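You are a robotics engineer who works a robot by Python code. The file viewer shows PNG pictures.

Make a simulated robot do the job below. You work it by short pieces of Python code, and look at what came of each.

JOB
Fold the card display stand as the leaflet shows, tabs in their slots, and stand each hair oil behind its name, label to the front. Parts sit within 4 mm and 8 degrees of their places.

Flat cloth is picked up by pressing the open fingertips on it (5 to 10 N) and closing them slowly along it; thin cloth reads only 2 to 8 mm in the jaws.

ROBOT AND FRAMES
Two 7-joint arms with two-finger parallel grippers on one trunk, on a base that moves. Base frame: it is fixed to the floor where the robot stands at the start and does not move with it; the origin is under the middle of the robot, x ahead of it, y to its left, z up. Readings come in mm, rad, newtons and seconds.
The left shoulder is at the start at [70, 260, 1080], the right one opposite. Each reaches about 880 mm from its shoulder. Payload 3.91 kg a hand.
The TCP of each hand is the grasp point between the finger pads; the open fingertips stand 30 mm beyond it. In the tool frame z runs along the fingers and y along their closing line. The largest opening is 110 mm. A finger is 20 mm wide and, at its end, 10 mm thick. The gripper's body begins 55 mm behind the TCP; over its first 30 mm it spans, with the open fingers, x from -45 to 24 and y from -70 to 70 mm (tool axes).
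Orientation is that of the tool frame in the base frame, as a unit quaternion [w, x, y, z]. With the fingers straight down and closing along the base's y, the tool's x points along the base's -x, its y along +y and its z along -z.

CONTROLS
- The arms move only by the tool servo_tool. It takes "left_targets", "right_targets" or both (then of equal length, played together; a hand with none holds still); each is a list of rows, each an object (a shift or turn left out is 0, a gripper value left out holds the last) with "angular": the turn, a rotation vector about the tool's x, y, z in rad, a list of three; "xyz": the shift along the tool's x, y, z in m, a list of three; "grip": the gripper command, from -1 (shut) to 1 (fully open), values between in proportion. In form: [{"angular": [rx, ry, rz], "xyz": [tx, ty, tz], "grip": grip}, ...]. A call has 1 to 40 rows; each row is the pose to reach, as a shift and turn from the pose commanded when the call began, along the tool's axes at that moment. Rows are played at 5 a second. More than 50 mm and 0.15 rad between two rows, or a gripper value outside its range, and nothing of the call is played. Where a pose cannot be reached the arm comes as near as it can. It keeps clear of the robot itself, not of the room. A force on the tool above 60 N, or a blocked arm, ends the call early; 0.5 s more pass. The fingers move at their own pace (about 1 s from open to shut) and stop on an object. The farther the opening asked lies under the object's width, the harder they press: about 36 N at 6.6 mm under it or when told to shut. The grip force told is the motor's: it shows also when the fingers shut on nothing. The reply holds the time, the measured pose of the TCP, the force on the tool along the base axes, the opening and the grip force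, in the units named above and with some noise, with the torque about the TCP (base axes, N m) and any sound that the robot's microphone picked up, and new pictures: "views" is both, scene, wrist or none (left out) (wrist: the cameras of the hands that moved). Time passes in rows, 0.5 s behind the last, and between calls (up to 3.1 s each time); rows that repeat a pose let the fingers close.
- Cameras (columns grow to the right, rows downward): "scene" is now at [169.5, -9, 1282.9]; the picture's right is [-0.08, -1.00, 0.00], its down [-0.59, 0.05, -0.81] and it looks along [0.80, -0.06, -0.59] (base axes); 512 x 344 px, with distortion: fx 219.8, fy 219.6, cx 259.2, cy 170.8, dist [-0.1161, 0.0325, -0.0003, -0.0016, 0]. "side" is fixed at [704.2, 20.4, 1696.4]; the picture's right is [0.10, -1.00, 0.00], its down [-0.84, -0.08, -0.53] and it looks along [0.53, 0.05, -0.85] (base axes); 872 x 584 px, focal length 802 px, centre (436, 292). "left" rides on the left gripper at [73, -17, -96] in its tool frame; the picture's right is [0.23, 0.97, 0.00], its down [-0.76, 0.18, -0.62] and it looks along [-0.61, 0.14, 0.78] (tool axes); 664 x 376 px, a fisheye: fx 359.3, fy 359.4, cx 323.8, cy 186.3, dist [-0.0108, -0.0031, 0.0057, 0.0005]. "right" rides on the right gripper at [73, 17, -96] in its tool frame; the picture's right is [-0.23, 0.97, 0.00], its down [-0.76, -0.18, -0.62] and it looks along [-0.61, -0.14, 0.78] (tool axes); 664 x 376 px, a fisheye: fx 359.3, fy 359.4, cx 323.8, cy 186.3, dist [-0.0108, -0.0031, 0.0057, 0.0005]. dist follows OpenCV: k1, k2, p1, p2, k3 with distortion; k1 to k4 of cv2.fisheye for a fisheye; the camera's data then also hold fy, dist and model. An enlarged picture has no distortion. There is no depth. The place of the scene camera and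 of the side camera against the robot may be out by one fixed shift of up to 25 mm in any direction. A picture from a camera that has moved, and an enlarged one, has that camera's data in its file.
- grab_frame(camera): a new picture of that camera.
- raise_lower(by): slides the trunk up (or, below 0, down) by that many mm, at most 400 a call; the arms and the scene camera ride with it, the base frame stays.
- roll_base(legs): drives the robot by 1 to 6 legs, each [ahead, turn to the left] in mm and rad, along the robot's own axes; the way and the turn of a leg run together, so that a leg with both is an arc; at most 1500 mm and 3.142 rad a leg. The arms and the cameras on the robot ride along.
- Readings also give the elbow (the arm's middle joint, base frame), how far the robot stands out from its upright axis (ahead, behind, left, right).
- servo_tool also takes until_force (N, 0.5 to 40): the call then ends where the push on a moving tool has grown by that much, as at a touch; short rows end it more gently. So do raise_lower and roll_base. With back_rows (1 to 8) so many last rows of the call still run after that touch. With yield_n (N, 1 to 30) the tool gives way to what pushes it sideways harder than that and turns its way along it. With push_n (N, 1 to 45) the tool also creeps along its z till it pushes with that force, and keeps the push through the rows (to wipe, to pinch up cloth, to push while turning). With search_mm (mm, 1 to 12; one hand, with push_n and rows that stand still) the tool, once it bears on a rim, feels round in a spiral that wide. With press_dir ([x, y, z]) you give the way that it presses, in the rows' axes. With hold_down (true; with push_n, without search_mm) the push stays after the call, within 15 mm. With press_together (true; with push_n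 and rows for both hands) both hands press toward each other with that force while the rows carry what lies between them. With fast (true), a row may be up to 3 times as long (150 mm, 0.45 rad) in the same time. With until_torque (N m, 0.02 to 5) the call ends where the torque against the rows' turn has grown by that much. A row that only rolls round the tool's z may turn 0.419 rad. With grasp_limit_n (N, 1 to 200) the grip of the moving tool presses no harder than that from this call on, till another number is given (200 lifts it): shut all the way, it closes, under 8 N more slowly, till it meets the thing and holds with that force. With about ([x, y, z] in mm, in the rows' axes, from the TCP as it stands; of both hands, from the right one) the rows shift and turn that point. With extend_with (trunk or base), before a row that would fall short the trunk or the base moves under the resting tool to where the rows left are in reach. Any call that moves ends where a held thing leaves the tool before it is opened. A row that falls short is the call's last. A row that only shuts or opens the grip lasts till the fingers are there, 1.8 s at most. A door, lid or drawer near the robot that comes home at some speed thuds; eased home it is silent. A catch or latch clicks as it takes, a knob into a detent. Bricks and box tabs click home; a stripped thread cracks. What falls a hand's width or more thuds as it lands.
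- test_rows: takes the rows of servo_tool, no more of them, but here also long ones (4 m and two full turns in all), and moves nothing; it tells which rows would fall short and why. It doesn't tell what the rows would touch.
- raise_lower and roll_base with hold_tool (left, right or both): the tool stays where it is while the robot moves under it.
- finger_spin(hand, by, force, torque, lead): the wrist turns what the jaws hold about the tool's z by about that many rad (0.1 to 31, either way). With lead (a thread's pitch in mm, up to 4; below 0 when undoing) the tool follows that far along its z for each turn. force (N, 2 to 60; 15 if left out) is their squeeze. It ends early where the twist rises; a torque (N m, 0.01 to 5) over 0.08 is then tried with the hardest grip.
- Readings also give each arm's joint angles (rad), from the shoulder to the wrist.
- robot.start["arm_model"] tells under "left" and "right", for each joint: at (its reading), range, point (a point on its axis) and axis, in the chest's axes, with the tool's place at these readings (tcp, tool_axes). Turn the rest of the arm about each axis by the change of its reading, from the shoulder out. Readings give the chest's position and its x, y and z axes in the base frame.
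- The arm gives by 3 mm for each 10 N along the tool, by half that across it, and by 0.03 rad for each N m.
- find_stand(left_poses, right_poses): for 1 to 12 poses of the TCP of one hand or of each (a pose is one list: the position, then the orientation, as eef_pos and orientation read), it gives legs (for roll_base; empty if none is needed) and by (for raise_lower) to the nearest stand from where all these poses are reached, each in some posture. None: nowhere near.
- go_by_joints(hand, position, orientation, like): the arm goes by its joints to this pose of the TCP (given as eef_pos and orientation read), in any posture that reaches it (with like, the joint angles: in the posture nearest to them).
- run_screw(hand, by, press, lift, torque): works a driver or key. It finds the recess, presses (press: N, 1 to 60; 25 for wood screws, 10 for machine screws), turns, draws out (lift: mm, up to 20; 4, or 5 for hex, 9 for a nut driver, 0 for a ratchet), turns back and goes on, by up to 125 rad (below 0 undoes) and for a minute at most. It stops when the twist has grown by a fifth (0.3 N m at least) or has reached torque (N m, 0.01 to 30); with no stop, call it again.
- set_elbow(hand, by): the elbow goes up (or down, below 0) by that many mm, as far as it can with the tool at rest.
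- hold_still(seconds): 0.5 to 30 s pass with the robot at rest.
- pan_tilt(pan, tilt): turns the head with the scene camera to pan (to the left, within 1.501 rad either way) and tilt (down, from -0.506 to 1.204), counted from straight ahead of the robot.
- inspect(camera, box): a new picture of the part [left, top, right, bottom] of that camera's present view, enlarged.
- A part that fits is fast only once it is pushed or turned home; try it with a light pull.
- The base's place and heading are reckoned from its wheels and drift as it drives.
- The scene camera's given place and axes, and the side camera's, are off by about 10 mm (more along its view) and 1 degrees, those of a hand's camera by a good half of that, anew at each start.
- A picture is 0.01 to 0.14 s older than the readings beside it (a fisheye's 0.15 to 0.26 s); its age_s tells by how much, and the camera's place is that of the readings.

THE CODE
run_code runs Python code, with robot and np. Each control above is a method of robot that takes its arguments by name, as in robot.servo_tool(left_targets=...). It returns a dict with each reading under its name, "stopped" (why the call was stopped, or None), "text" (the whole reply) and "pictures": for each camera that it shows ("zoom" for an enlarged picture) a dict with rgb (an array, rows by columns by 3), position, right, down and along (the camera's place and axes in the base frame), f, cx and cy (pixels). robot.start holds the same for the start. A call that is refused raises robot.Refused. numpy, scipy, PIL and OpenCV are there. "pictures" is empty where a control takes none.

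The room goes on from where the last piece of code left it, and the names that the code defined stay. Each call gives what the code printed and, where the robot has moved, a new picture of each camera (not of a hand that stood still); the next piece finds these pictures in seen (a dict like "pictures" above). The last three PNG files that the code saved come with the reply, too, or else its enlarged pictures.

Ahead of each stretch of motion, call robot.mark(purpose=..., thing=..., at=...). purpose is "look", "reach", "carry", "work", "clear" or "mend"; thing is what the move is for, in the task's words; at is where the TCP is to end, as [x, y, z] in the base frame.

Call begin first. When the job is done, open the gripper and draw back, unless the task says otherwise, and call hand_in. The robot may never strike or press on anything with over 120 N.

Request:
begin()

```text
The code runs in /workdir/runs/start0.
clock: 0.0
left_eef_pos: [359.3, 529.2, 1144.6]
left_orientation: [0.0, 0.001, 1.0, 0.0]
left_force: [0.2, 0.1, -0.1]
left_wrist_torque: [0.05, 0.01, 0.02]
left_width: 110.1
left_finger_force: 0.0
left_joint angles: [2.901, 0.054, 2.206, 1.827, 0.363, 1.101, 2.541]
left_elbow: [178.9, 302.7, 1439.1]
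right_eef_pos: [359.5, -142.0, 1042.5]
right_orientation: [0.001, 0.0, 1.0, 0.001]
right_force: [0.0, -0.3, -0.2]
right_wrist_torque: [-0.02, -0.02, -0.03]
right_width: 109.8
right_finger_force: 0.1
right_joint angles: [2.353, 0.435, -1.663, 2.285, -1.248, 0.684, -2.78]
right_elbow: [324.2, -391.4, 1328.9]
trunk travel left (down, up): [-590.0, 350.0]
robot x, y, heading: [0.4, 0.7, 0.0]
stands out: [413.0, 284.0, 600.0, 457.0]
chest position: [-0.0, 1.2, 1079.6]
chest axes: [[1.0, 0.0, -0.0001], [0.0, 1.0, -0.0001], [0.0001, 0.0001, 1.0]]
head pan, tilt: [-0.077, 0.634]
at 0 s; pictures: scene, right, left, side
```

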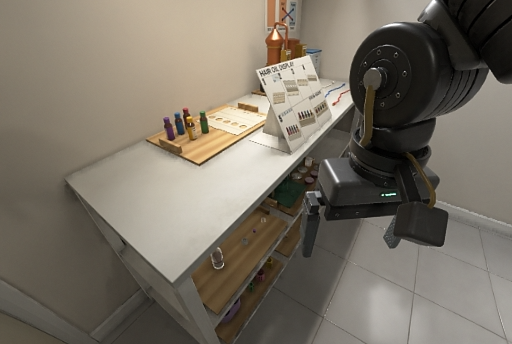

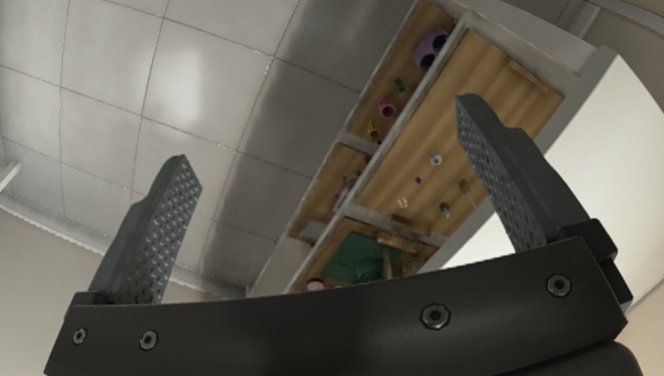

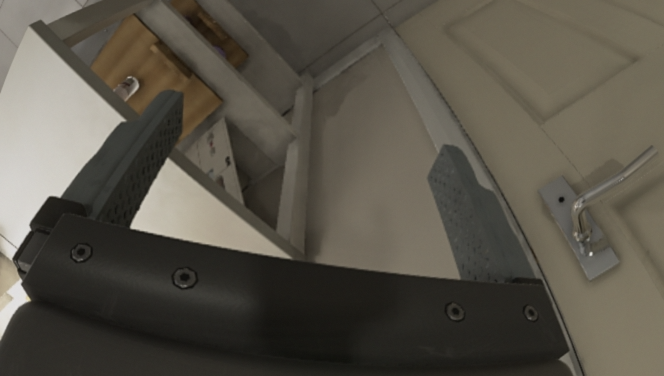

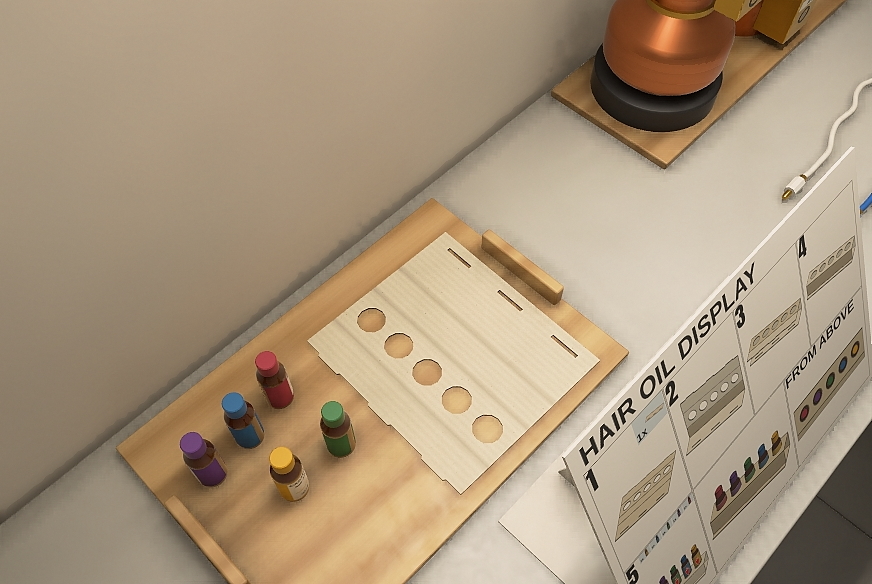

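```python
print(robot.start.keys())
for k,v in robot.start['pictures'].items():
    print(k,{a:(b if a!='rgb' else b.shape) for a,b in v.items()})
print(robot.start['arm_model'])
r=robot.inspect(camera='side',box=[560,140,872,584])
print(r['text'])
r2=robot.inspect(camera='scene',box=[250,50,340,160])
print(r2['text'])
```

```text
dict_keys(['stopped', 'text', 'clock', 'left_eef_pos', 'left_orientation', 'left_force', 'left_wrist_torque', 'left_width', 'left_finger_force', 'left_joint angles', 'left_elbow', 'right_eef_pos', 'right_orientation', 'right_force', 'right_wrist_torque', 'right_width', 'right_finger_force', 'right_joint angles', 'right_elbow', 'trunk travel left (down, up)', 'robot x, y, heading', 'stands out', 'chest position', 'chest axes', 'head pan, tilt', 'pictures', 'arm_model'])
scene {'position': array([ 169.5,   -9. , 1282.9]), 'right': array([-7.640e-02, -9.971e-01,  1.000e-04]), 'down': array([-0.5899,  0.0451, -0.8062]), 'along': array([ 0.8039, -0.0616, -0.5916]), 'f': 219.8, 'cx': 259.2, 'cy': 170.8, 'fy': 219.6, 'dist': array([-0.1161,  0.0325, -0.0003, -0.0016,  0.    ]), 'model': 'radial', 'age_s': 0.035, 'rgb': (344, 512, 3)}
right {'position': array([ 285.9, -126.2, 1137.6]), 'right': array([0.2269, 0.9739, 0.0028]), 'down': array([ 0.7605, -0.1789,  0.6242]), 'along': array([ 0.6085, -0.1395, -0.7812]), 'f': 359.3, 'cx': 323.8, 'cy': 186.3, 'fy': 359.4, 'dist': array([-0.0108, -0.0031,  0.0057,  0.0005]), 'model': 'fisheye', 'age_s': 0.159, 'rgb': (376, 664, 3)}
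left {'position': array([ 286.5,  512.2, 1241.1]), 'right': array([-2.256e-01,  9.742e-01,  6.000e-04]), 'down': array([0.7628, 0.1762, 0.6221]), 'along': array([ 0.606 ,  0.1408, -0.7829]), 'f': 359.3, 'cx': 323.8, 'cy': 186.3, 'fy': 359.4, 'dist': array([-0.0108, -0.0031,  0.0057,  0.0005]), 'model': 'fisheye', 'age_s': 0.227, 'rgb': (376, 664, 3)}
side {'position': array([ 704.2,   20.4, 1696.4]), 'right': array([ 0.098 , -0.9952,  0.    ]), 'down': array([-0.8428, -0.083 , -0.5319]), 'along': array([ 0.5293,  0.0521, -0.8468]), 'f': 802.3, 'cx': 436.0, 'cy': 292.0, 'age_s': 0.095, 'rgb': (584, 872, 3)}
{'left': {'at': [2.90074, 0.05393, 2.2061, 1.82701, 0.36338, 1.1006, 2.54137], 'range': [[-1.15192, 2.96706], [-0.40143, 2.56563], [-2.56563, 2.56563], [0.03491, 2.51327], [-1.46608, 1.46608], [-2.00713, 2.00713], [-3.00197, 3.00197]], 'point': [[69.9, 187.7, 0.1], [69.9, 260.1, 0.1], [96.9, 266.2, 110.2], [177.5, 305.3, 361.4], [302.2, 490.5, 290.8], [359.2, 529.6, 255.7], [359.2, 529.6, 200.7]], 'axis': [[0.0, -1.0, -0.0001], [-0.9711, 0.0, 0.2385], [-0.2381, -0.0538, -0.9697], [-0.7893, 0.5925, 0.161], [-0.3738, -0.2557, -0.8916], [-0.5646, 0.8254, 0.0], [-0.0002, -0.0001, 1.0]], 'slides': [False, False, False, False, False, False, False], 'tcp': [359.3, 529.6, 65.7], 'tool_axes': [[-1.0, 0.0002, -0.0002], [0.0002, 1.0, 0.0001], [0.0002, 0.0001, -1.0]]}, 'right': {'at': [2.35288, 0.43511, -1.66365, 2.28481, -1.24739, 0.68417, -2.78031], 'range': [[-1.15192, 2.96706], [-0.40143, 2.56563], [-2.56563, 2.56563], [0.03491, 2.51327], [-1.46608, 1.46608], [-2.00713, 2.00713], [-3.00197, 3.00197]], 'point': [[69.9, -187.9, 0.1], [69.9, -260.2, 0.1], [142.9, -308.1, 72.6], [324.5, -391.7, 249.0], [312.9, -160.9, 211.9], [358.8, -143.4, 152.0], [358.9, -143.3, 97.0]], 'axis':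 [[0.0, -1.0, -0.0001], [0.7048, 0.0, -0.7094], [0.6433, -0.4215, 0.6391], [-0.6741, 0.084, 0.7339], [0.7239, 0.2727, 0.6337], [-0.3535, 0.9354, 0.0013], [0.0017, 0.002, -1.0]], 'slides': [False, False, False, False, False, False, False], 'tcp': [359.1, -143.0, -38.0], 'tool_axes': [[-1.0, -0.0001, -0.0017], [-0.0001, 1.0, 0.002], [0.0017, 0.002, -1.0]]}}
1.32 times; it has an f, cx and cy of its own
2.97 times; it has an f, cx and cy of its own
at 0 s; pictures: 002_zoom.png, 003_zoom.png
```

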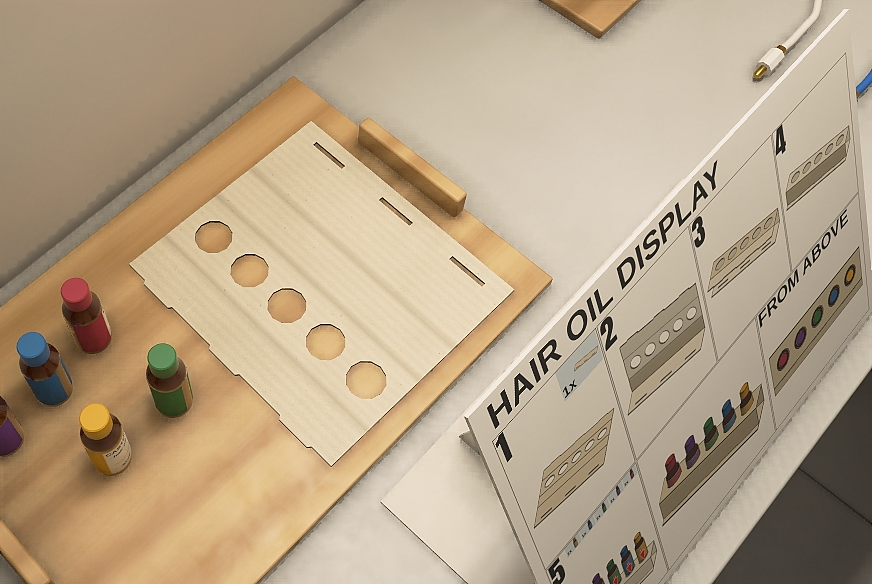

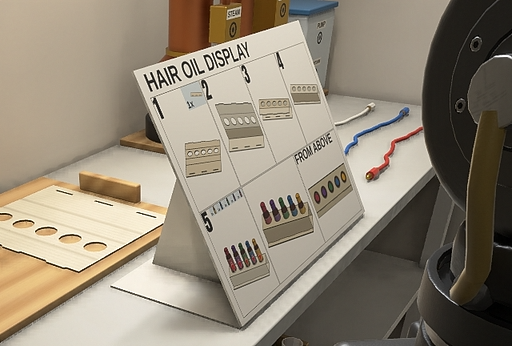

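```python
from PIL import Image
import cv2
def save(name,rgb): Image.fromarray(np.asarray(rgb).astype(np.uint8)).save(name)
def zoom(cam,box,name=None):
    r=robot.inspect(camera=cam,box=box)
    p=r['pictures']['zoom']
    if name: save(name,p['rgb'])
    return p
z1=zoom('side',[590,380,760,570],'a.png')
z2=zoom('side',[670,290,810,460],'b.png')
z3=zoom('side',[745,225,872,375],'c.png')
```

```text
at 0 s; pictures: a.png, b.png, c.png
```

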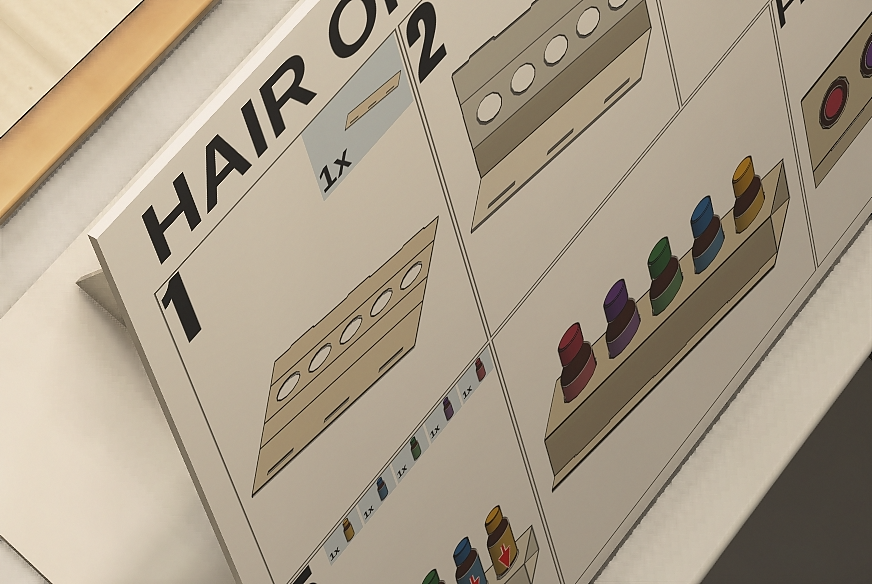

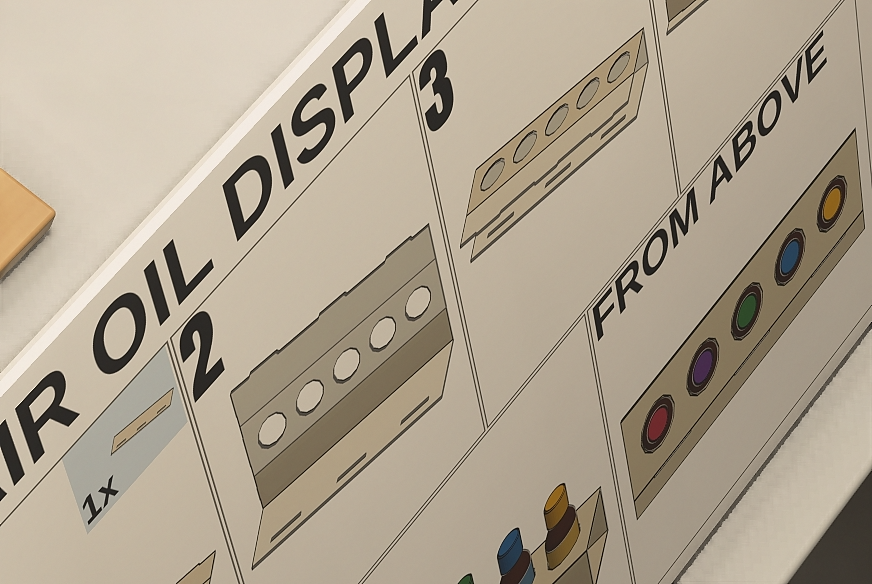

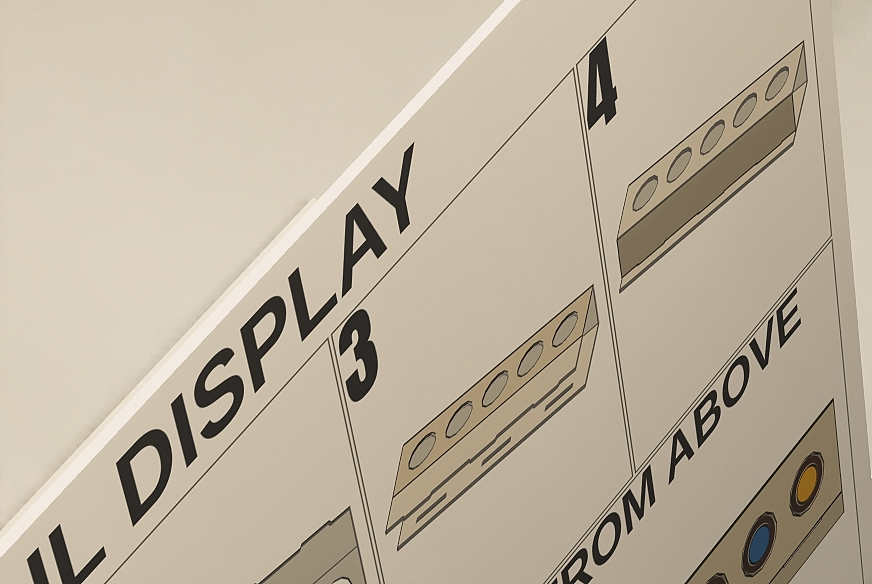

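```python
zc=zoom('side',[295,220,615,505],'a.png')
zb=zoom('side',[165,340,375,515],'b.png')
zs=zoom('scene',[140,90,280,175],'c.png')
print({a:b for a,b in zc.items() if a!='rgb'})
print({a:b for a,b in zs.items() if a!='rgb'})
```

```text
{'position': array([ 704.2,   20.4, 1696.4]), 'right': array([ 0.098 , -0.9952,  0.    ]), 'down': array([-0.8428, -0.083 , -0.5319]), 'along': array([ 0.5293,  0.0521, -0.8468]), 'f': 1643.9, 'cx': 397.1, 'cy': 147.5, 'age_s': 0.095}
{'position': array([ 169.5,   -9. , 1282.9]), 'right': array([-7.640e-02, -9.971e-01,  1.000e-04]), 'down': array([-0.5899,  0.0451, -0.8062]), 'along': array([ 0.8039, -0.0616, -0.5916]), 'f': 771.1, 'cx': 437.4, 'cy': 313.7, 'age_s': 0.035}
at 0 s; pictures: a.png, b.png, c.png
```

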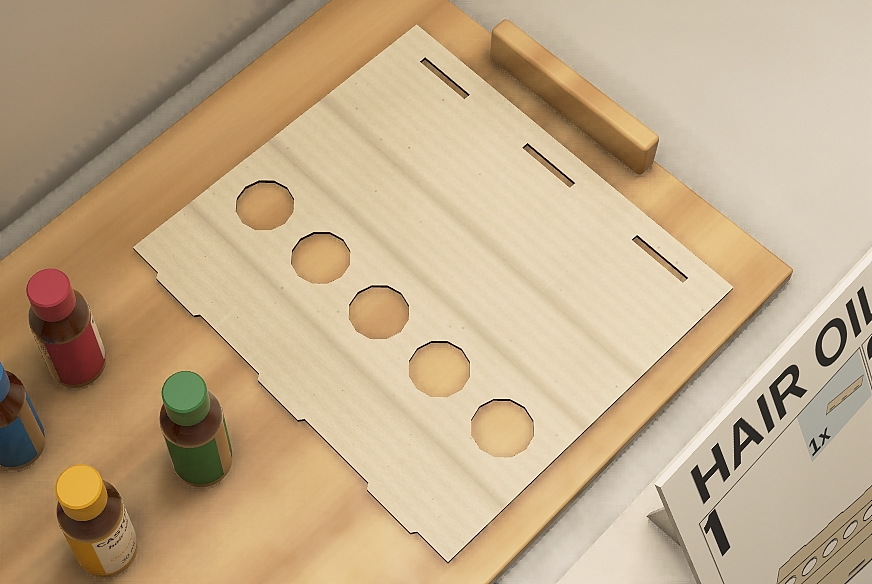

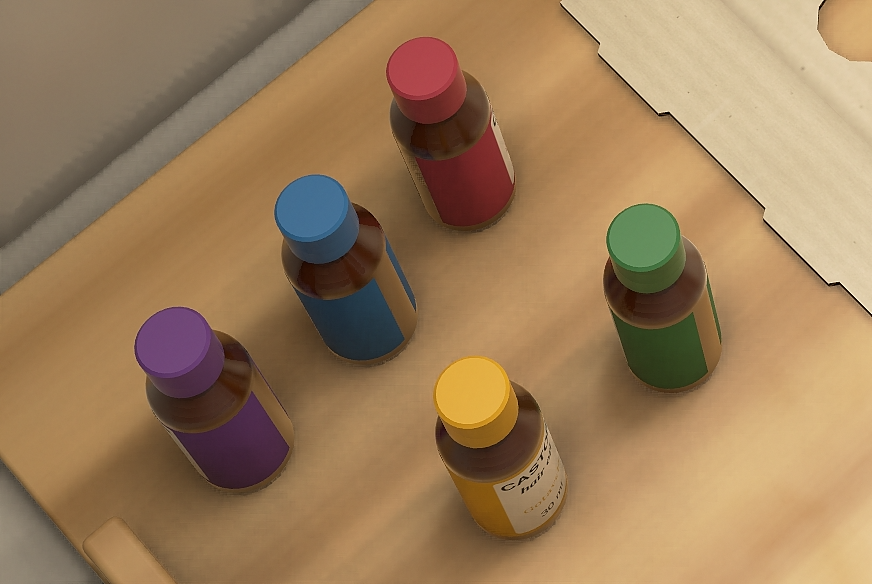

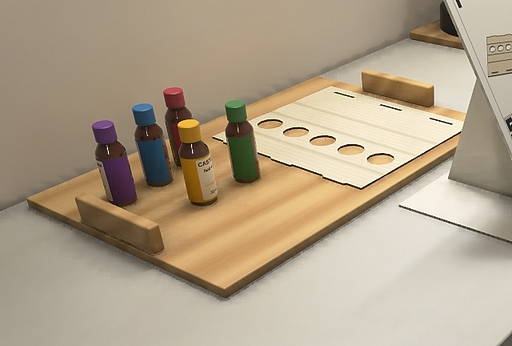

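```python
from scipy.spatial.transform import Rotation as Rot
np.set_printoptions(precision=3,suppress=True,linewidth=160)
def ray(p,uv):
    u,v=uv
    fx=p['f']; fy=p.get('fy',fx)
    if p.get('model')=='fisheye':
        K=np.array([[fx,0,p['cx']],[0,fy,p['cy']],[0,0,1.]])
        x,y=cv2.fisheye.undistortPoints(np.array([[[u,v]]],float),K,np.array(p['dist'],float))[0,0]
    elif p.get('model')=='radial':
        K=np.array([[fx,0,p['cx']],[0,fy,p['cy']],[0,0,1.]])
        x,y=cv2.undistortPointsIter(np.array([[[u,v]]],float),K,np.array(p['dist'],float),None,None,(3,100,1e-9))[0,0]
    else:
        x=(u-p['cx'])/fx; y=(v-p['cy'])/fy
    d=x*np.array(p['right'])+y*np.array(p['down'])+np.array(p['along'])
    return np.array(p['position'],float),d/np.linalg.norm(d)
def proj(p,X):
    X=np.atleast_2d(np.array(X,float))-p['position']
    c=np.stack([X@p['right'],X@p['down'],X@p['along']],1)
    fx=p['f']; fy=p.get('fy',fx)
    x=c[:,0]/c[:,2]; y=c[:,1]/c[:,2]
    if p.get('model')=='fisheye':
        rr=np.hypot(c[:,0],c[:,1])+1e-12; th=np.arctan2(rr,c[:,2]); k=p['dist']
        td=th*(1+k[0]*th**2+k[1]*th**4+k[2]*th**6+k[3]*th**8)
        x=c[:,0]/rr*td; y=c[:,1]/rr*td
    elif p.get('model')=='radial':
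        k1,k2,p1,p2,k3=p['dist']; r2=x*x+y*y; s=1+k1*r2+k2*r2**2+k3*r2**3
        x,y=x*s+2*p1*x*y+p2*(r2+2*x*x), y*s+p1*(r2+2*y*y)+2*p2*x*y
    return np.stack([fx*x+p['cx'],fy*y+p['cy']],1)
def onz(p,uv,z):
    o,d=ray(p,uv); return o+d*(z-o[2])/d[2]
def tri(*obs):
    A=np.zeros((3,3));b=np.zeros(3);L=[]
    for p,uv in obs:
        o,d=ray(p,uv);M=np.eye(3)-np.outer(d,d);A+=M;b+=M@o;L.append((o,M))
    X=np.linalg.solve(A,b)
    return X,[float(np.linalg.norm(M@(X-o))) for o,M in L]
print('A',tri((zc,(417,25)),(zs,(331,86))))
print('C',tri((zc,(448,562)),(zs,(361,189))))
print('D',tri((zc,(133,247)),(zs,(212,137))))
for n,a,b in [('h1',(265,205),(270,124)),('h3',(379,312),(322,140)),('h5',(502,428),(380,158))]:
    print(n,tri((zc,a),(zs,b)))
for n,a,b in [('red',(422,66),(174,90)),('blue',(312,207),(143,107)),('purple',(173,341),(103,124)),('yellow',(471,392),(189,123)),('green',(643,237),(235,104))]:
    print(n,tri((zb,a),(zs,b)))
S0=robot.start['pictures']
print('tray corner',tri((S0['side'],(118,447)),(zs,(27,198))))
```

```text
A (array([1307.333,   65.264,  875.982]), [2.1354373401118893, 2.135437340111872])
C (array([972.224,  19.083, 874.581]), [1.6176723698177344, 1.6176723698177227])
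D (array([1137.396,  213.099,  873.351]), [1.076944241057794, 1.0769442410577188])
h1 (array([1171.258,  141.583,  874.943]), [1.42298896648091, 1.422988966480864])
h3 (array([1108.446,   68.982,  876.895]), [1.2729074061526178, 1.2729074061525927])
h5 (array([1046.226,   -3.8  ,  877.993]), [1.881466690573307, 1.8814666905733073])
red (array([1063.737,  229.754,  963.487]), [1.2128869495724268, 1.2128869495723664])
blue (array([1014.426,  253.282,  962.863]), [0.5779997360707994, 0.5779997360708891])
purple (array([969.061, 284.008, 962.737]), [0.1654263469166341, 0.1654263469167378])
yellow (array([961.957, 193.987, 963.978]), [0.9152362928678024, 0.9152362928678027])
green (array([1014.348,  153.139,  963.36 ]), [0.9017957099611218, 0.9017957099611246])
tray corner (array([989.48 , 396.379, 869.124]), [0.8596239507585252, 0.8596239507586348])
at 0 s; pictures: none, as the robot has not moved
```

```python
ang=np.radians(49.3)
W=np.array([np.cos(ang),np.sin(ang),0]); U=np.array([np.sin(ang),-np.cos(ang),0]); Z=np.array([0,0,1.])
def toT(X): X=np.array(X,float); return np.array([X@U,X@W,X[2]])
def ortho(p,O,ex,ey,xr,yr,s,grid=None):
    xs=np.arange(xr[0],xr[1],1/s); ys=np.arange(yr[1],yr[0],-1/s)
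    XX,YY=np.meshgrid(xs,ys)
    P=np.array(O)[None]+XX.reshape(-1,1)*ex+YY.reshape(-1,1)*ey
    uv=proj(p,P).astype(np.float32)
    im=cv2.remap(np.asarray(p['rgb']).astype(np.uint8),uv[:,0].reshape(XX.shape),uv[:,1].reshape(XX.shape),cv2.INTER_CUBIC)
    if grid:
        ov=im.copy()
        for x in np.arange(np.ceil(xr[0]/grid)*grid,xr[1],grid):
            c=int(round((x-xr[0])*s)); cv2.line(ov,(c,0),(c,im.shape[0]),(0,0,255),1)
        for y in np.arange(np.ceil(yr[0]/grid)*grid,yr[1],grid):
            c=int(round((yr[1]-y)*s)); cv2.line(ov,(0,c),(im.shape[1],c),(0,0,255),1)
        im=cv2.addWeighted(im,0.75,ov,0.25,0)
        for x in np.arange(np.ceil(xr[0]/grid)*grid,xr[1],grid):
            c=int(round((x-xr[0])*s)); cv2.putText(im,'%d'%x,(c+1,10),0,0.35,(255,0,0),1)
        for y in np.arange(np.ceil(yr[0]/grid)*grid,yr[1],grid):
            c=int(round((yr[1]-y)*s)); cv2.putText(im,'%d'%y,(1,c-1),0,0.35,(255,0,0),1)
    return im
for n,uv in [('A',(417,25)),('B',(733,288)),('C',(448,562)),('D',(133,247))]:
    print(n,toT(onz(zc,uv,875)))
save('a.png',ortho(S0['side'],[0,0,875],U,W,(400,1300),(450,1150),1.1,50))
save('b.png',ortho(zc,[0,0,875],U,W,(690,990),(630,930),3.2,20))
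# leaflet corners
zl=zoom('scene',[250,50,340,160])
for n,a,b in [('TL',(563,458),(133,70)),('TR',(852,148),(298,21))]:
    X,e=tri((S0['side'],a),(zl,b)); print(n,toT(X),e)
X,e=tri((S0['side'],(499,524)),(zl,(110,286))); print('foot',toT(X),e)
for uv in [(242,326),(365,219)]: print(toT(onz(zl,uv,X[2])))
for uv in [(173,283),(66,179),(270,190)]: print('table',toT(onz(S0['scene'],uv,X[2])))
```

```text
A [947.619 904.053 875.   ]
B [948.746 650.685 875.   ]
C [723.421 649.544 875.   ]
D [722.154 903.157 875.   ]
TL [ 733.346  560.172 1135.734] [2.071687768340858, 2.07168776834088]
TR [1158.026  573.768 1133.98 ] [3.9727475596732016, 3.9727475596730955]
foot [733.448 601.094 864.648] [1.3666036409388462, 1.3666036409388536]
[750.068 407.62  864.648]
[1156.187  409.374  864.648]
table [196.413 357.268 864.648]
table [180.038 926.104 864.648]
table [536.752 360.89  864.648]
at 0 s; pictures: a.png, b.png
```

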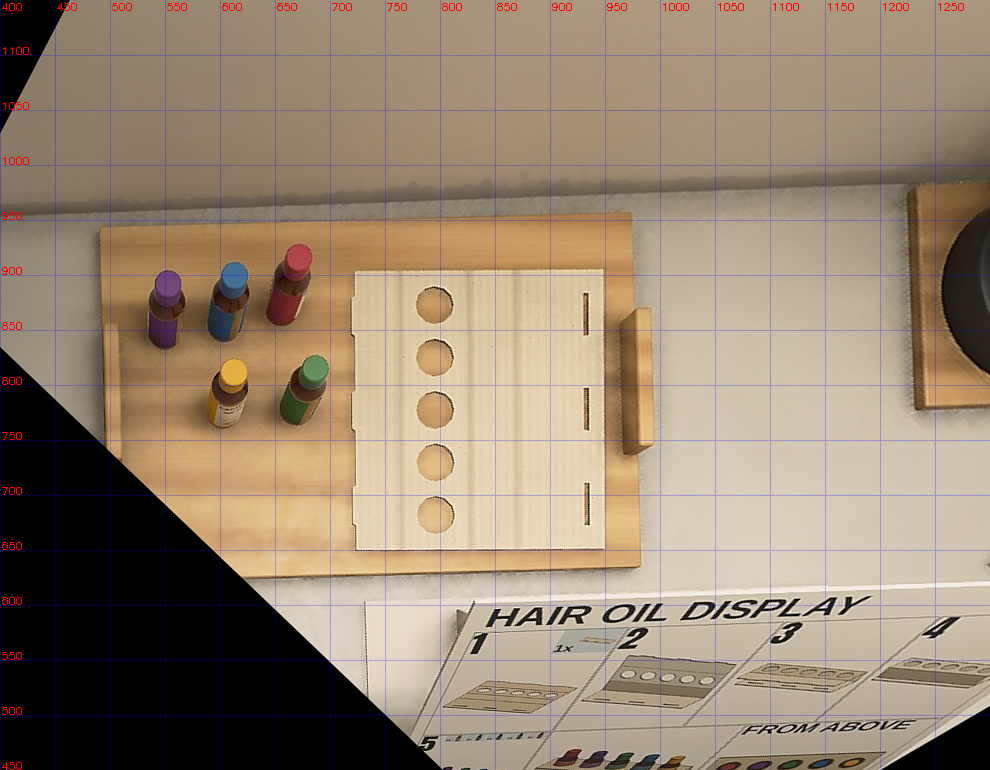

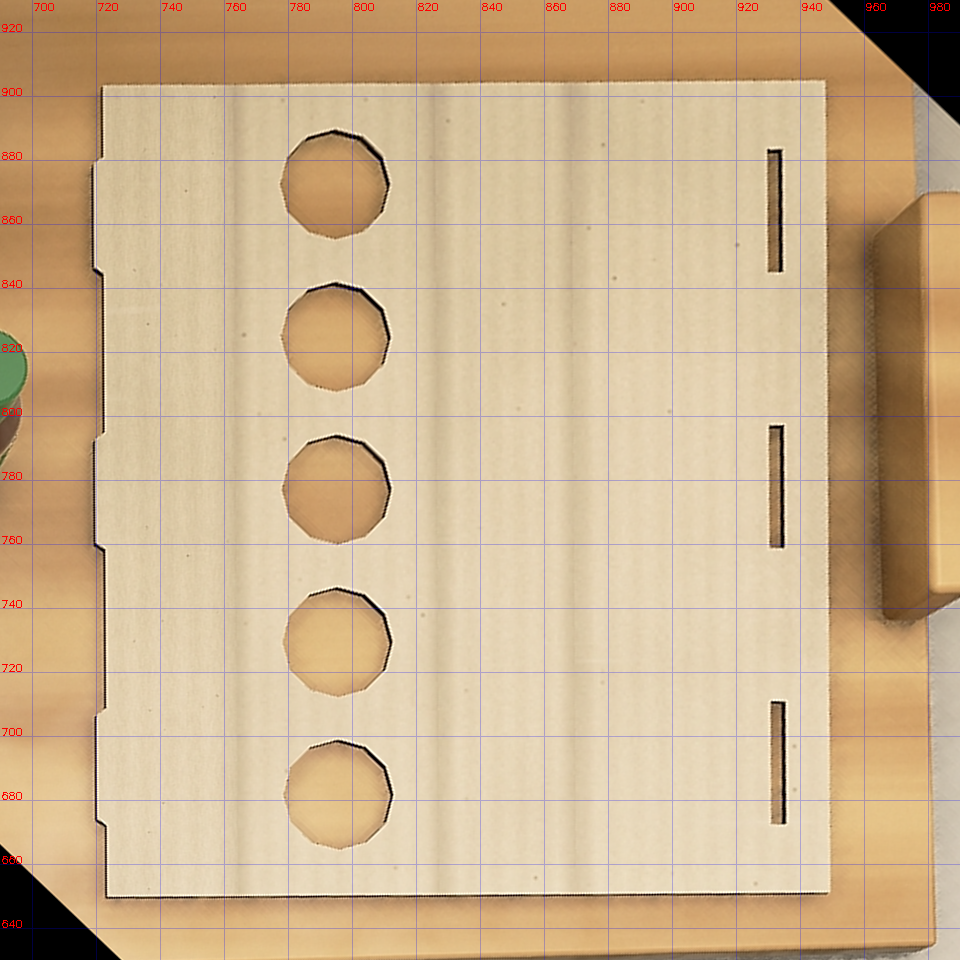

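```python
def fromT(t): return t[0]*U+t[1]*W+t[2]*Z
def quat(R):
    q=Rot.from_matrix(R).as_quat(); return [float(q[3]),float(q[0]),float(q[1]),float(q[2])]
def mat(q): return Rot.from_quat([q[1],q[2],q[3],q[0]]).as_matrix()
def frame(z,x):
    z=np.array(z,float);z/=np.linalg.norm(z);x=np.array(x,float);x-=z*(x@z);x/=np.linalg.norm(x)
    return np.stack([x,np.cross(z,x),z],1)
Rd=frame(-Z,-W)
def pose(t,R): return [float(a) for a in fromT(t)]+quat(R)
for L,Rr in [([pose((775,777,905),Rd)],[pose((920,777,905),Rd)]),([pose((900,872,1030),Rd),pose((900,872,975),Rd),pose((550,848,975),Rd)],None),(None,[pose((900,872,1030),Rd),pose((900,872,975),Rd),pose((550,848,975),Rd)]),([pose((640,872,975),Rd)],[pose((1160,872,975),Rd)])]:
    kw={}
    if L: kw['left_poses']=L
    if Rr: kw['right_poses']=Rr
    try: print(robot.find_stand(**kw)['text'])
    except Exception as e: print(e)
ze=zoom('side',[400,420,520,500],'a.png')
zf=zoom('side',[490,270,630,380],'b.png')
zg=zoom('scene',[195,108,275,150],'c.png')
```

```text
legs: None
by: None
legs: [[0.0, -0.588], [811.2, 0.0], [0.0, 0.326]]
by: 0.0
legs: [[0.0, -0.588], [540.8, 0.0], [0.0, 2.159]]
by: 100.0
legs: None
by: None
at 0 s; pictures: scene, side, a.png, b.png, c.png
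```

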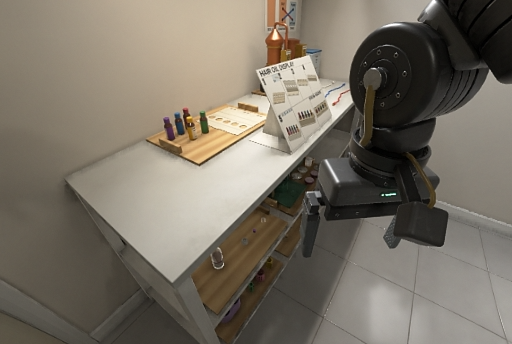

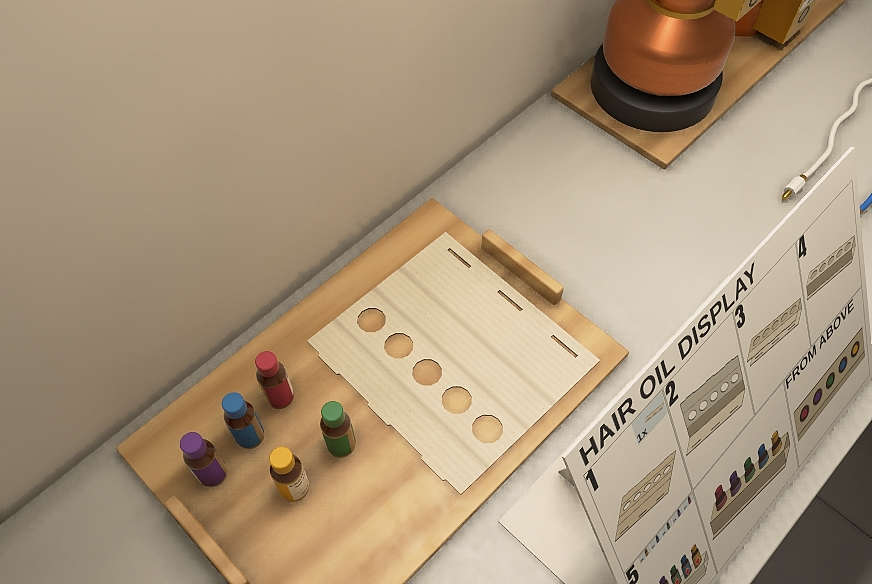

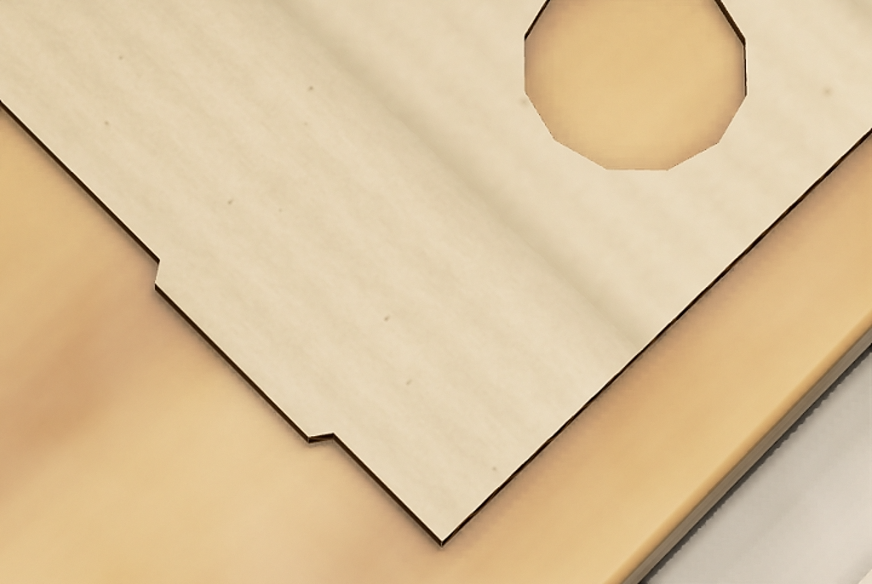

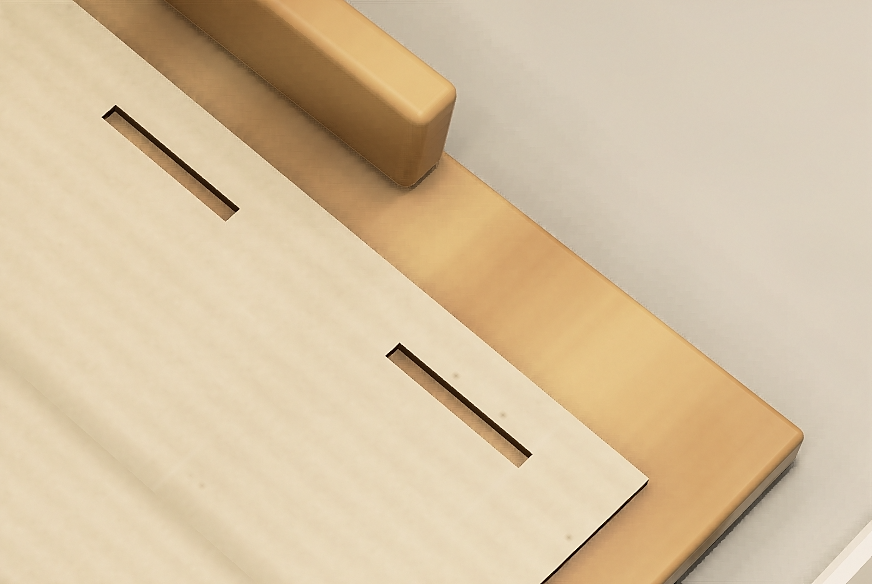

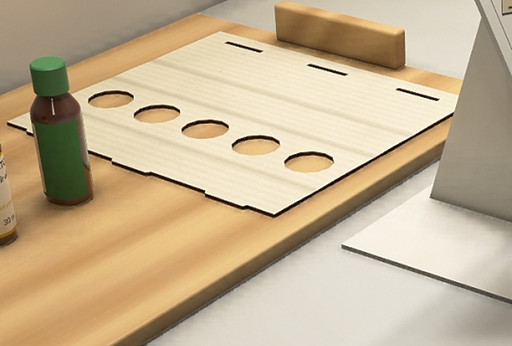

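```python
caps={'red':(1063.7,229.8),'blue':(1014.4,253.3),'purple':(969.1,284.0),'yellow':(962.0,194.0),'green':(1014.3,153.1)}
BZ={};BS={}
tiles=[]
for n,c in caps.items():
    uv=proj(S0['side'],[c[0],c[1],918])[0]
    BZ[n]=zoom('side',[int(uv[0]-73),int(uv[1]-49),int(uv[0]+73),int(uv[1]+49)])
    tiles.append(BZ[n]['rgb'][:,236:636])
save('a.png',np.hstack(tiles[:3])); save('b.png',np.hstack(tiles[3:]))
BS0=zoom('scene',[158,104,214,143],'c.png')
print(BS0['f'],BZ['red']['f'])
```

```text
1848.6 4780.8
at 0 s; pictures: a.png, b.png, c.png
```

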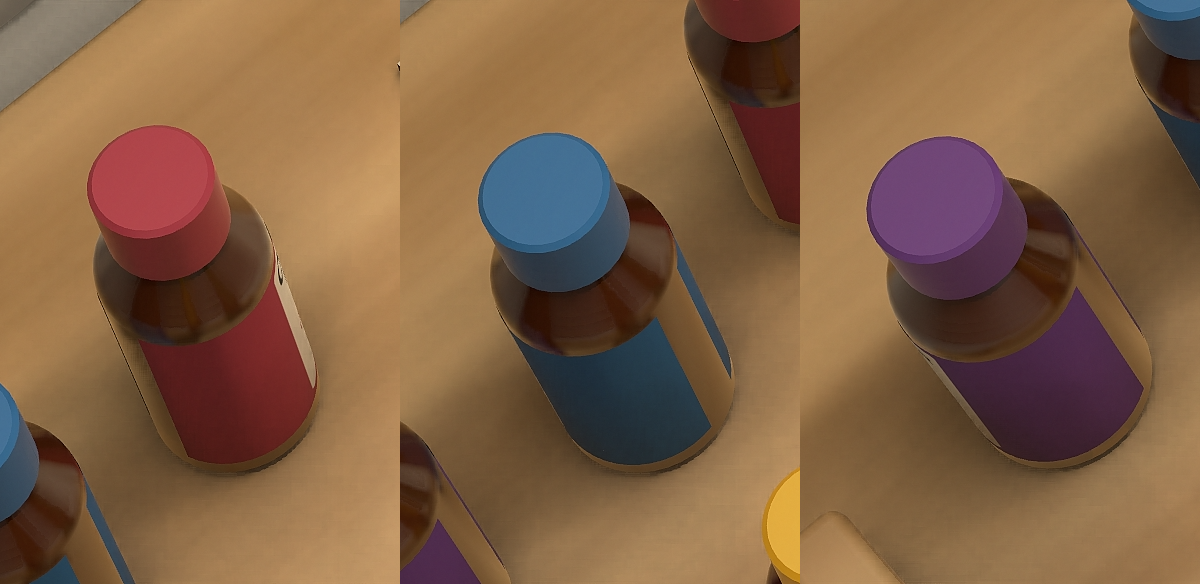

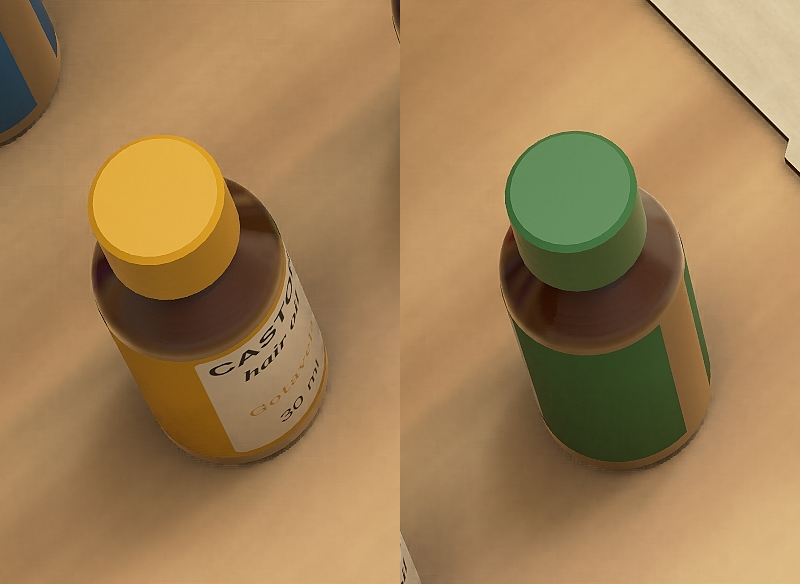

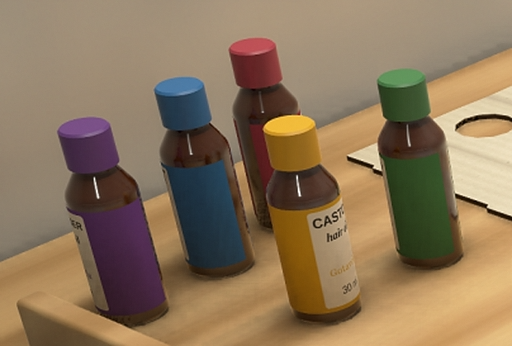

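```python
cuv={'red':(152,180),'blue':(146,191),'purple':(138,198),'yellow':(157,198),'green':(172,189)}
BP={n:onz(BZ[n],(c[0]+236,c[1]),963.3) for n,c in cuv.items()}
def unwrap(p,c,r,z0,z1,a0,a1,s=4,sz=3):
    A=np.radians(np.arange(a0,a1,1/s)); zs_=np.arange(z1,z0,-1/sz)
    AA,ZZ=np.meshgrid(A,zs_)
    P=np.array([c[0],c[1],0])+r*(np.cos(AA).reshape(-1,1)*U+np.sin(AA).reshape(-1,1)*W)+ZZ.reshape(-1,1)*Z
    uv=proj(p,P).astype(np.float32)
    im=cv2.remap(np.asarray(p['rgb']).astype(np.uint8),uv[:,0].reshape(AA.shape),uv[:,1].reshape(AA.shape),cv2.INTER_LINEAR)
    for a in range(int(np.ceil(a0/10)*10),int(a1),10):
        x=int((a-a0)*s); cv2.line(im,(x,0),(x,8),(255,255,255),1)
        if a%20==0: cv2.putText(im,str(a),(x-12,20),0,0.4,(255,255,255),1)
    return im
def circ(im,p,c,r,z,col=(0,255,255)):
    A=np.linspace(0,2*np.pi,60)
    uv=proj(p,np.stack([c[0]+r*np.cos(A),c[1]+r*np.sin(A),0*A+z],1))
    cv2.polylines(im,[np.round(uv*16).astype(np.int32)],True,col,1,cv2.LINE_AA,4)
ims=[];tl=[]
for n in BP:
    print(n,toT(BP[n]))
    ims.append(unwrap(BZ[n],BP[n],15.5,872,940,-200,0))
    im=np.array(BZ[n]['rgb']).copy(); circ(im,BZ[n],BP[n],11,962.3);circ(im,BZ[n],BP[n],11,946);circ(im,BZ[n],BP[n],15.5,928);circ(im,BZ[n],BP[n],15.5,874)
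    tl.append(im[80:500,300:580])
save('a.png',np.vstack(ims)); save('b.png',np.hstack(tl))
AM=robot.start['arm_model']
def fk(hand,q):
    m=AM[hand]; R=np.eye(3); t=np.zeros(3); pts=[];axs=[]
    for i in range(7):
        p=np.array(m['point'][i]);a=np.array(m['axis'][i]);a=a/np.linalg.norm(a)
        pts.append(R@p+t);axs.append(R@a)
        Ri=cv2.Rodrigues(a*(q[i]-m['at'][i]))[0]
        t=t+R@(p-Ri@p); R=R@Ri
    return R@np.array(m['tcp'])+t, R@np.array(m['tool_axes']).T, np.array(pts), np.array(axs)
for h in ['left','right']:
    print(fk(h,np.zeros(7)))
```

```text
red [655.588 868.316 963.3  ]
blue [603.479 853.619 963.3  ]
purple [549.597 846.755 963.3  ]
yellow [602.538 775.263 963.3  ]
green [668.919 778.284 963.3  ]
(array([  69.975,  260.215, -877.932]), array([[-1., -0.,  0.],
       [-0.,  1.,  0.],
       [-0.,  0., -1.]]), array([[  69.9  ,  187.7  ,    0.1  ],
       [  69.898,  260.1  ,    0.114],
       [  69.94 ,  260.103, -113.412],
       [ 100.893,  260.152, -378.305],
       [  69.886,  260.252, -610.409],
       [  69.881,  260.179, -687.932],
       [  69.896,  260.192, -742.932]]), array([[ 0., -1., -0.],
       [ 1.,  0.,  0.],
       [-0., -0.,  1.],
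       [-0., -1., -0.],
       [ 1., -0.,  0.],
       [-0., -1., -0.],
       [-0., -0.,  1.]]))
(array([  69.8  , -260.161, -877.656]), array([[-1., -0., -0.],
       [-0.,  1.,  0.],
       [ 0.,  0., -1.]]), array([[  69.9  , -187.9  ,    0.1  ],
       [  69.905, -260.2  ,    0.088],
       [  69.893, -260.251, -113.401],
       [ 100.932, -260.233, -378.205],
       [  69.899, -260.176, -610.189],
       [  69.858, -260.232, -687.655],
       [  69.848, -260.212, -742.655]]), array([[ 0., -1., -0.],
       [-1., -0., -0.],
       [ 0.,  0., -1.],
       [-0., -1., -0.],
       [-1.,  0.,  0.],
       [-0., -1., -0.],
       [-0.,  0., -1.]]))
at 0 s; pictures: a.png, b.png
```

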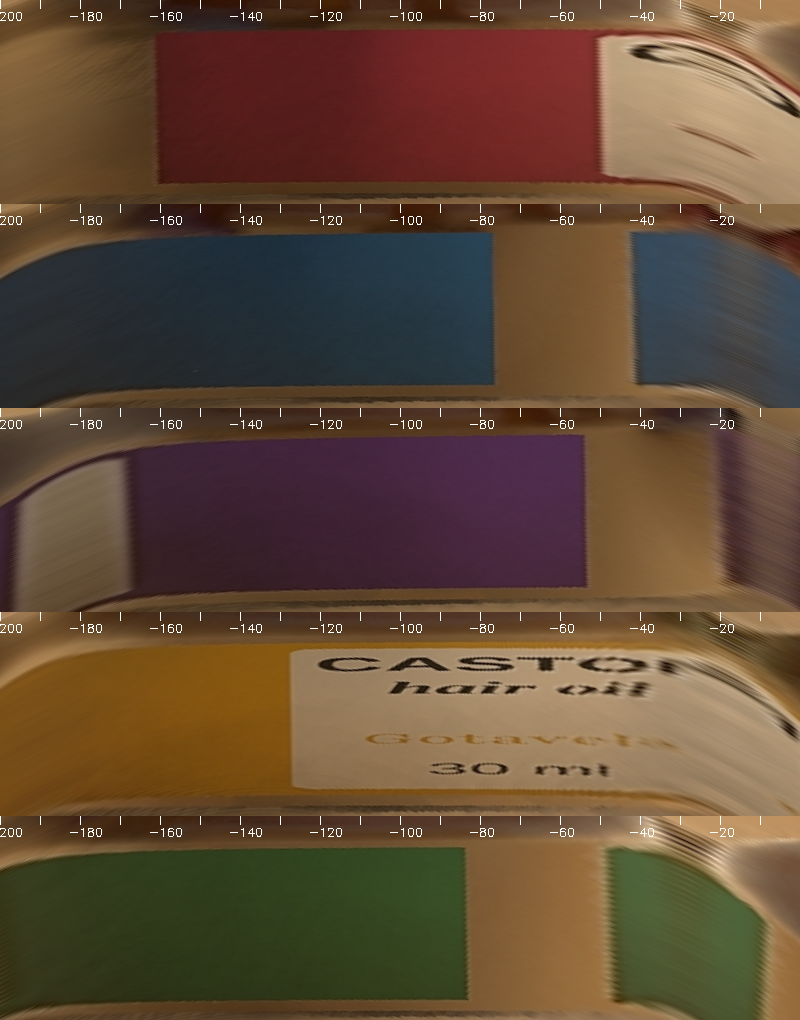

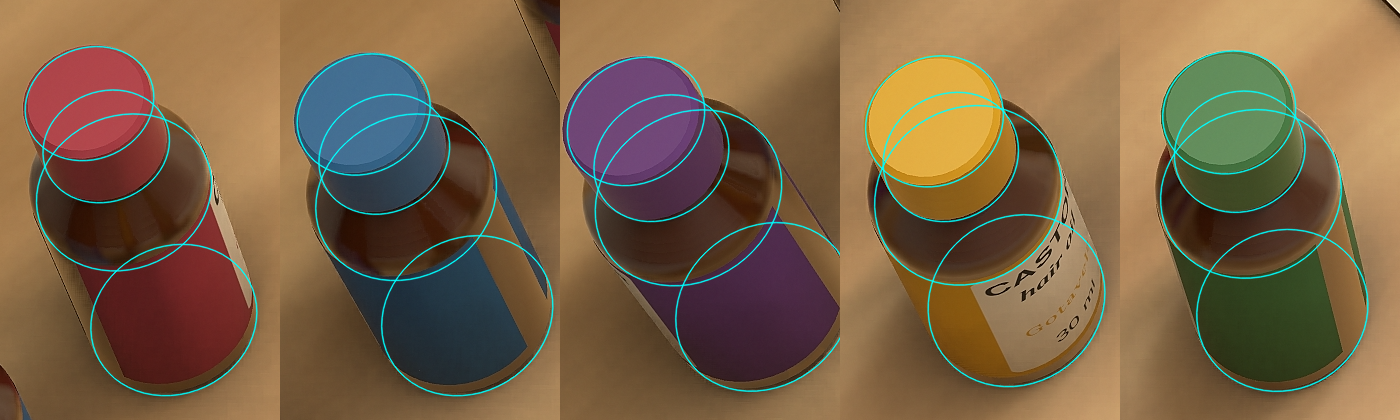

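```python
robot.mark(purpose='look',thing='floor beside the table',at=[359.5,-142.0,1042.5])
r=robot.pan_tilt(pan=-0.5,tilt=1.2)
print(r['text']); P1=r['pictures']['scene']
save('a.png',ortho(P1,[0,0,0],np.array([0,-1.,0]),np.array([1.,0,0]),(-800,1400),(-400,1400),0.45,100))
```

```text
clock: 1.4
left_eef_pos: [359.4, 529.2, 1144.6]
left_orientation: [0.0, 0.001, 1.0, 0.0]
left_force: [0.9, 0.8, -0.5]
left_wrist_torque: [0.02, 0.02, -0.02]
left_width: 110.1
left_finger_force: 0.1
left_joint angles: [2.901, 0.054, 2.206, 1.827, 0.363, 1.101, 2.541]
left_elbow: [178.9, 302.7, 1439.1]
right_eef_pos: [359.5, -142.0, 1042.5]
right_orientation: [0.001, 0.0, 1.0, 0.001]
right_force: [-0.1, -0.2, -0.2]
right_wrist_torque: [0.01, 0.03, 0.01]
right_width: 109.8
right_finger_force: 0.0
right_joint angles: [2.353, 0.435, -1.663, 2.285, -1.248, 0.684, -2.78]
right_elbow: [324.2, -391.4, 1328.9]
trunk travel left (down, up): [-590.0, 350.0]
robot x, y, heading: [0.4, 0.7, 0.0]
stands out: [413.0, 284.0, 600.0, 457.0]
chest position: [-0.0, 1.2, 1079.6]
chest axes: [[1.0, 0.0, -0.0001], [0.0, 1.0, -0.0001], [0.0001, 0.0001, 1.0]]
head pan, tilt: [-0.497, 1.199]
at 1 s; pictures: scene, side, a.png
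```

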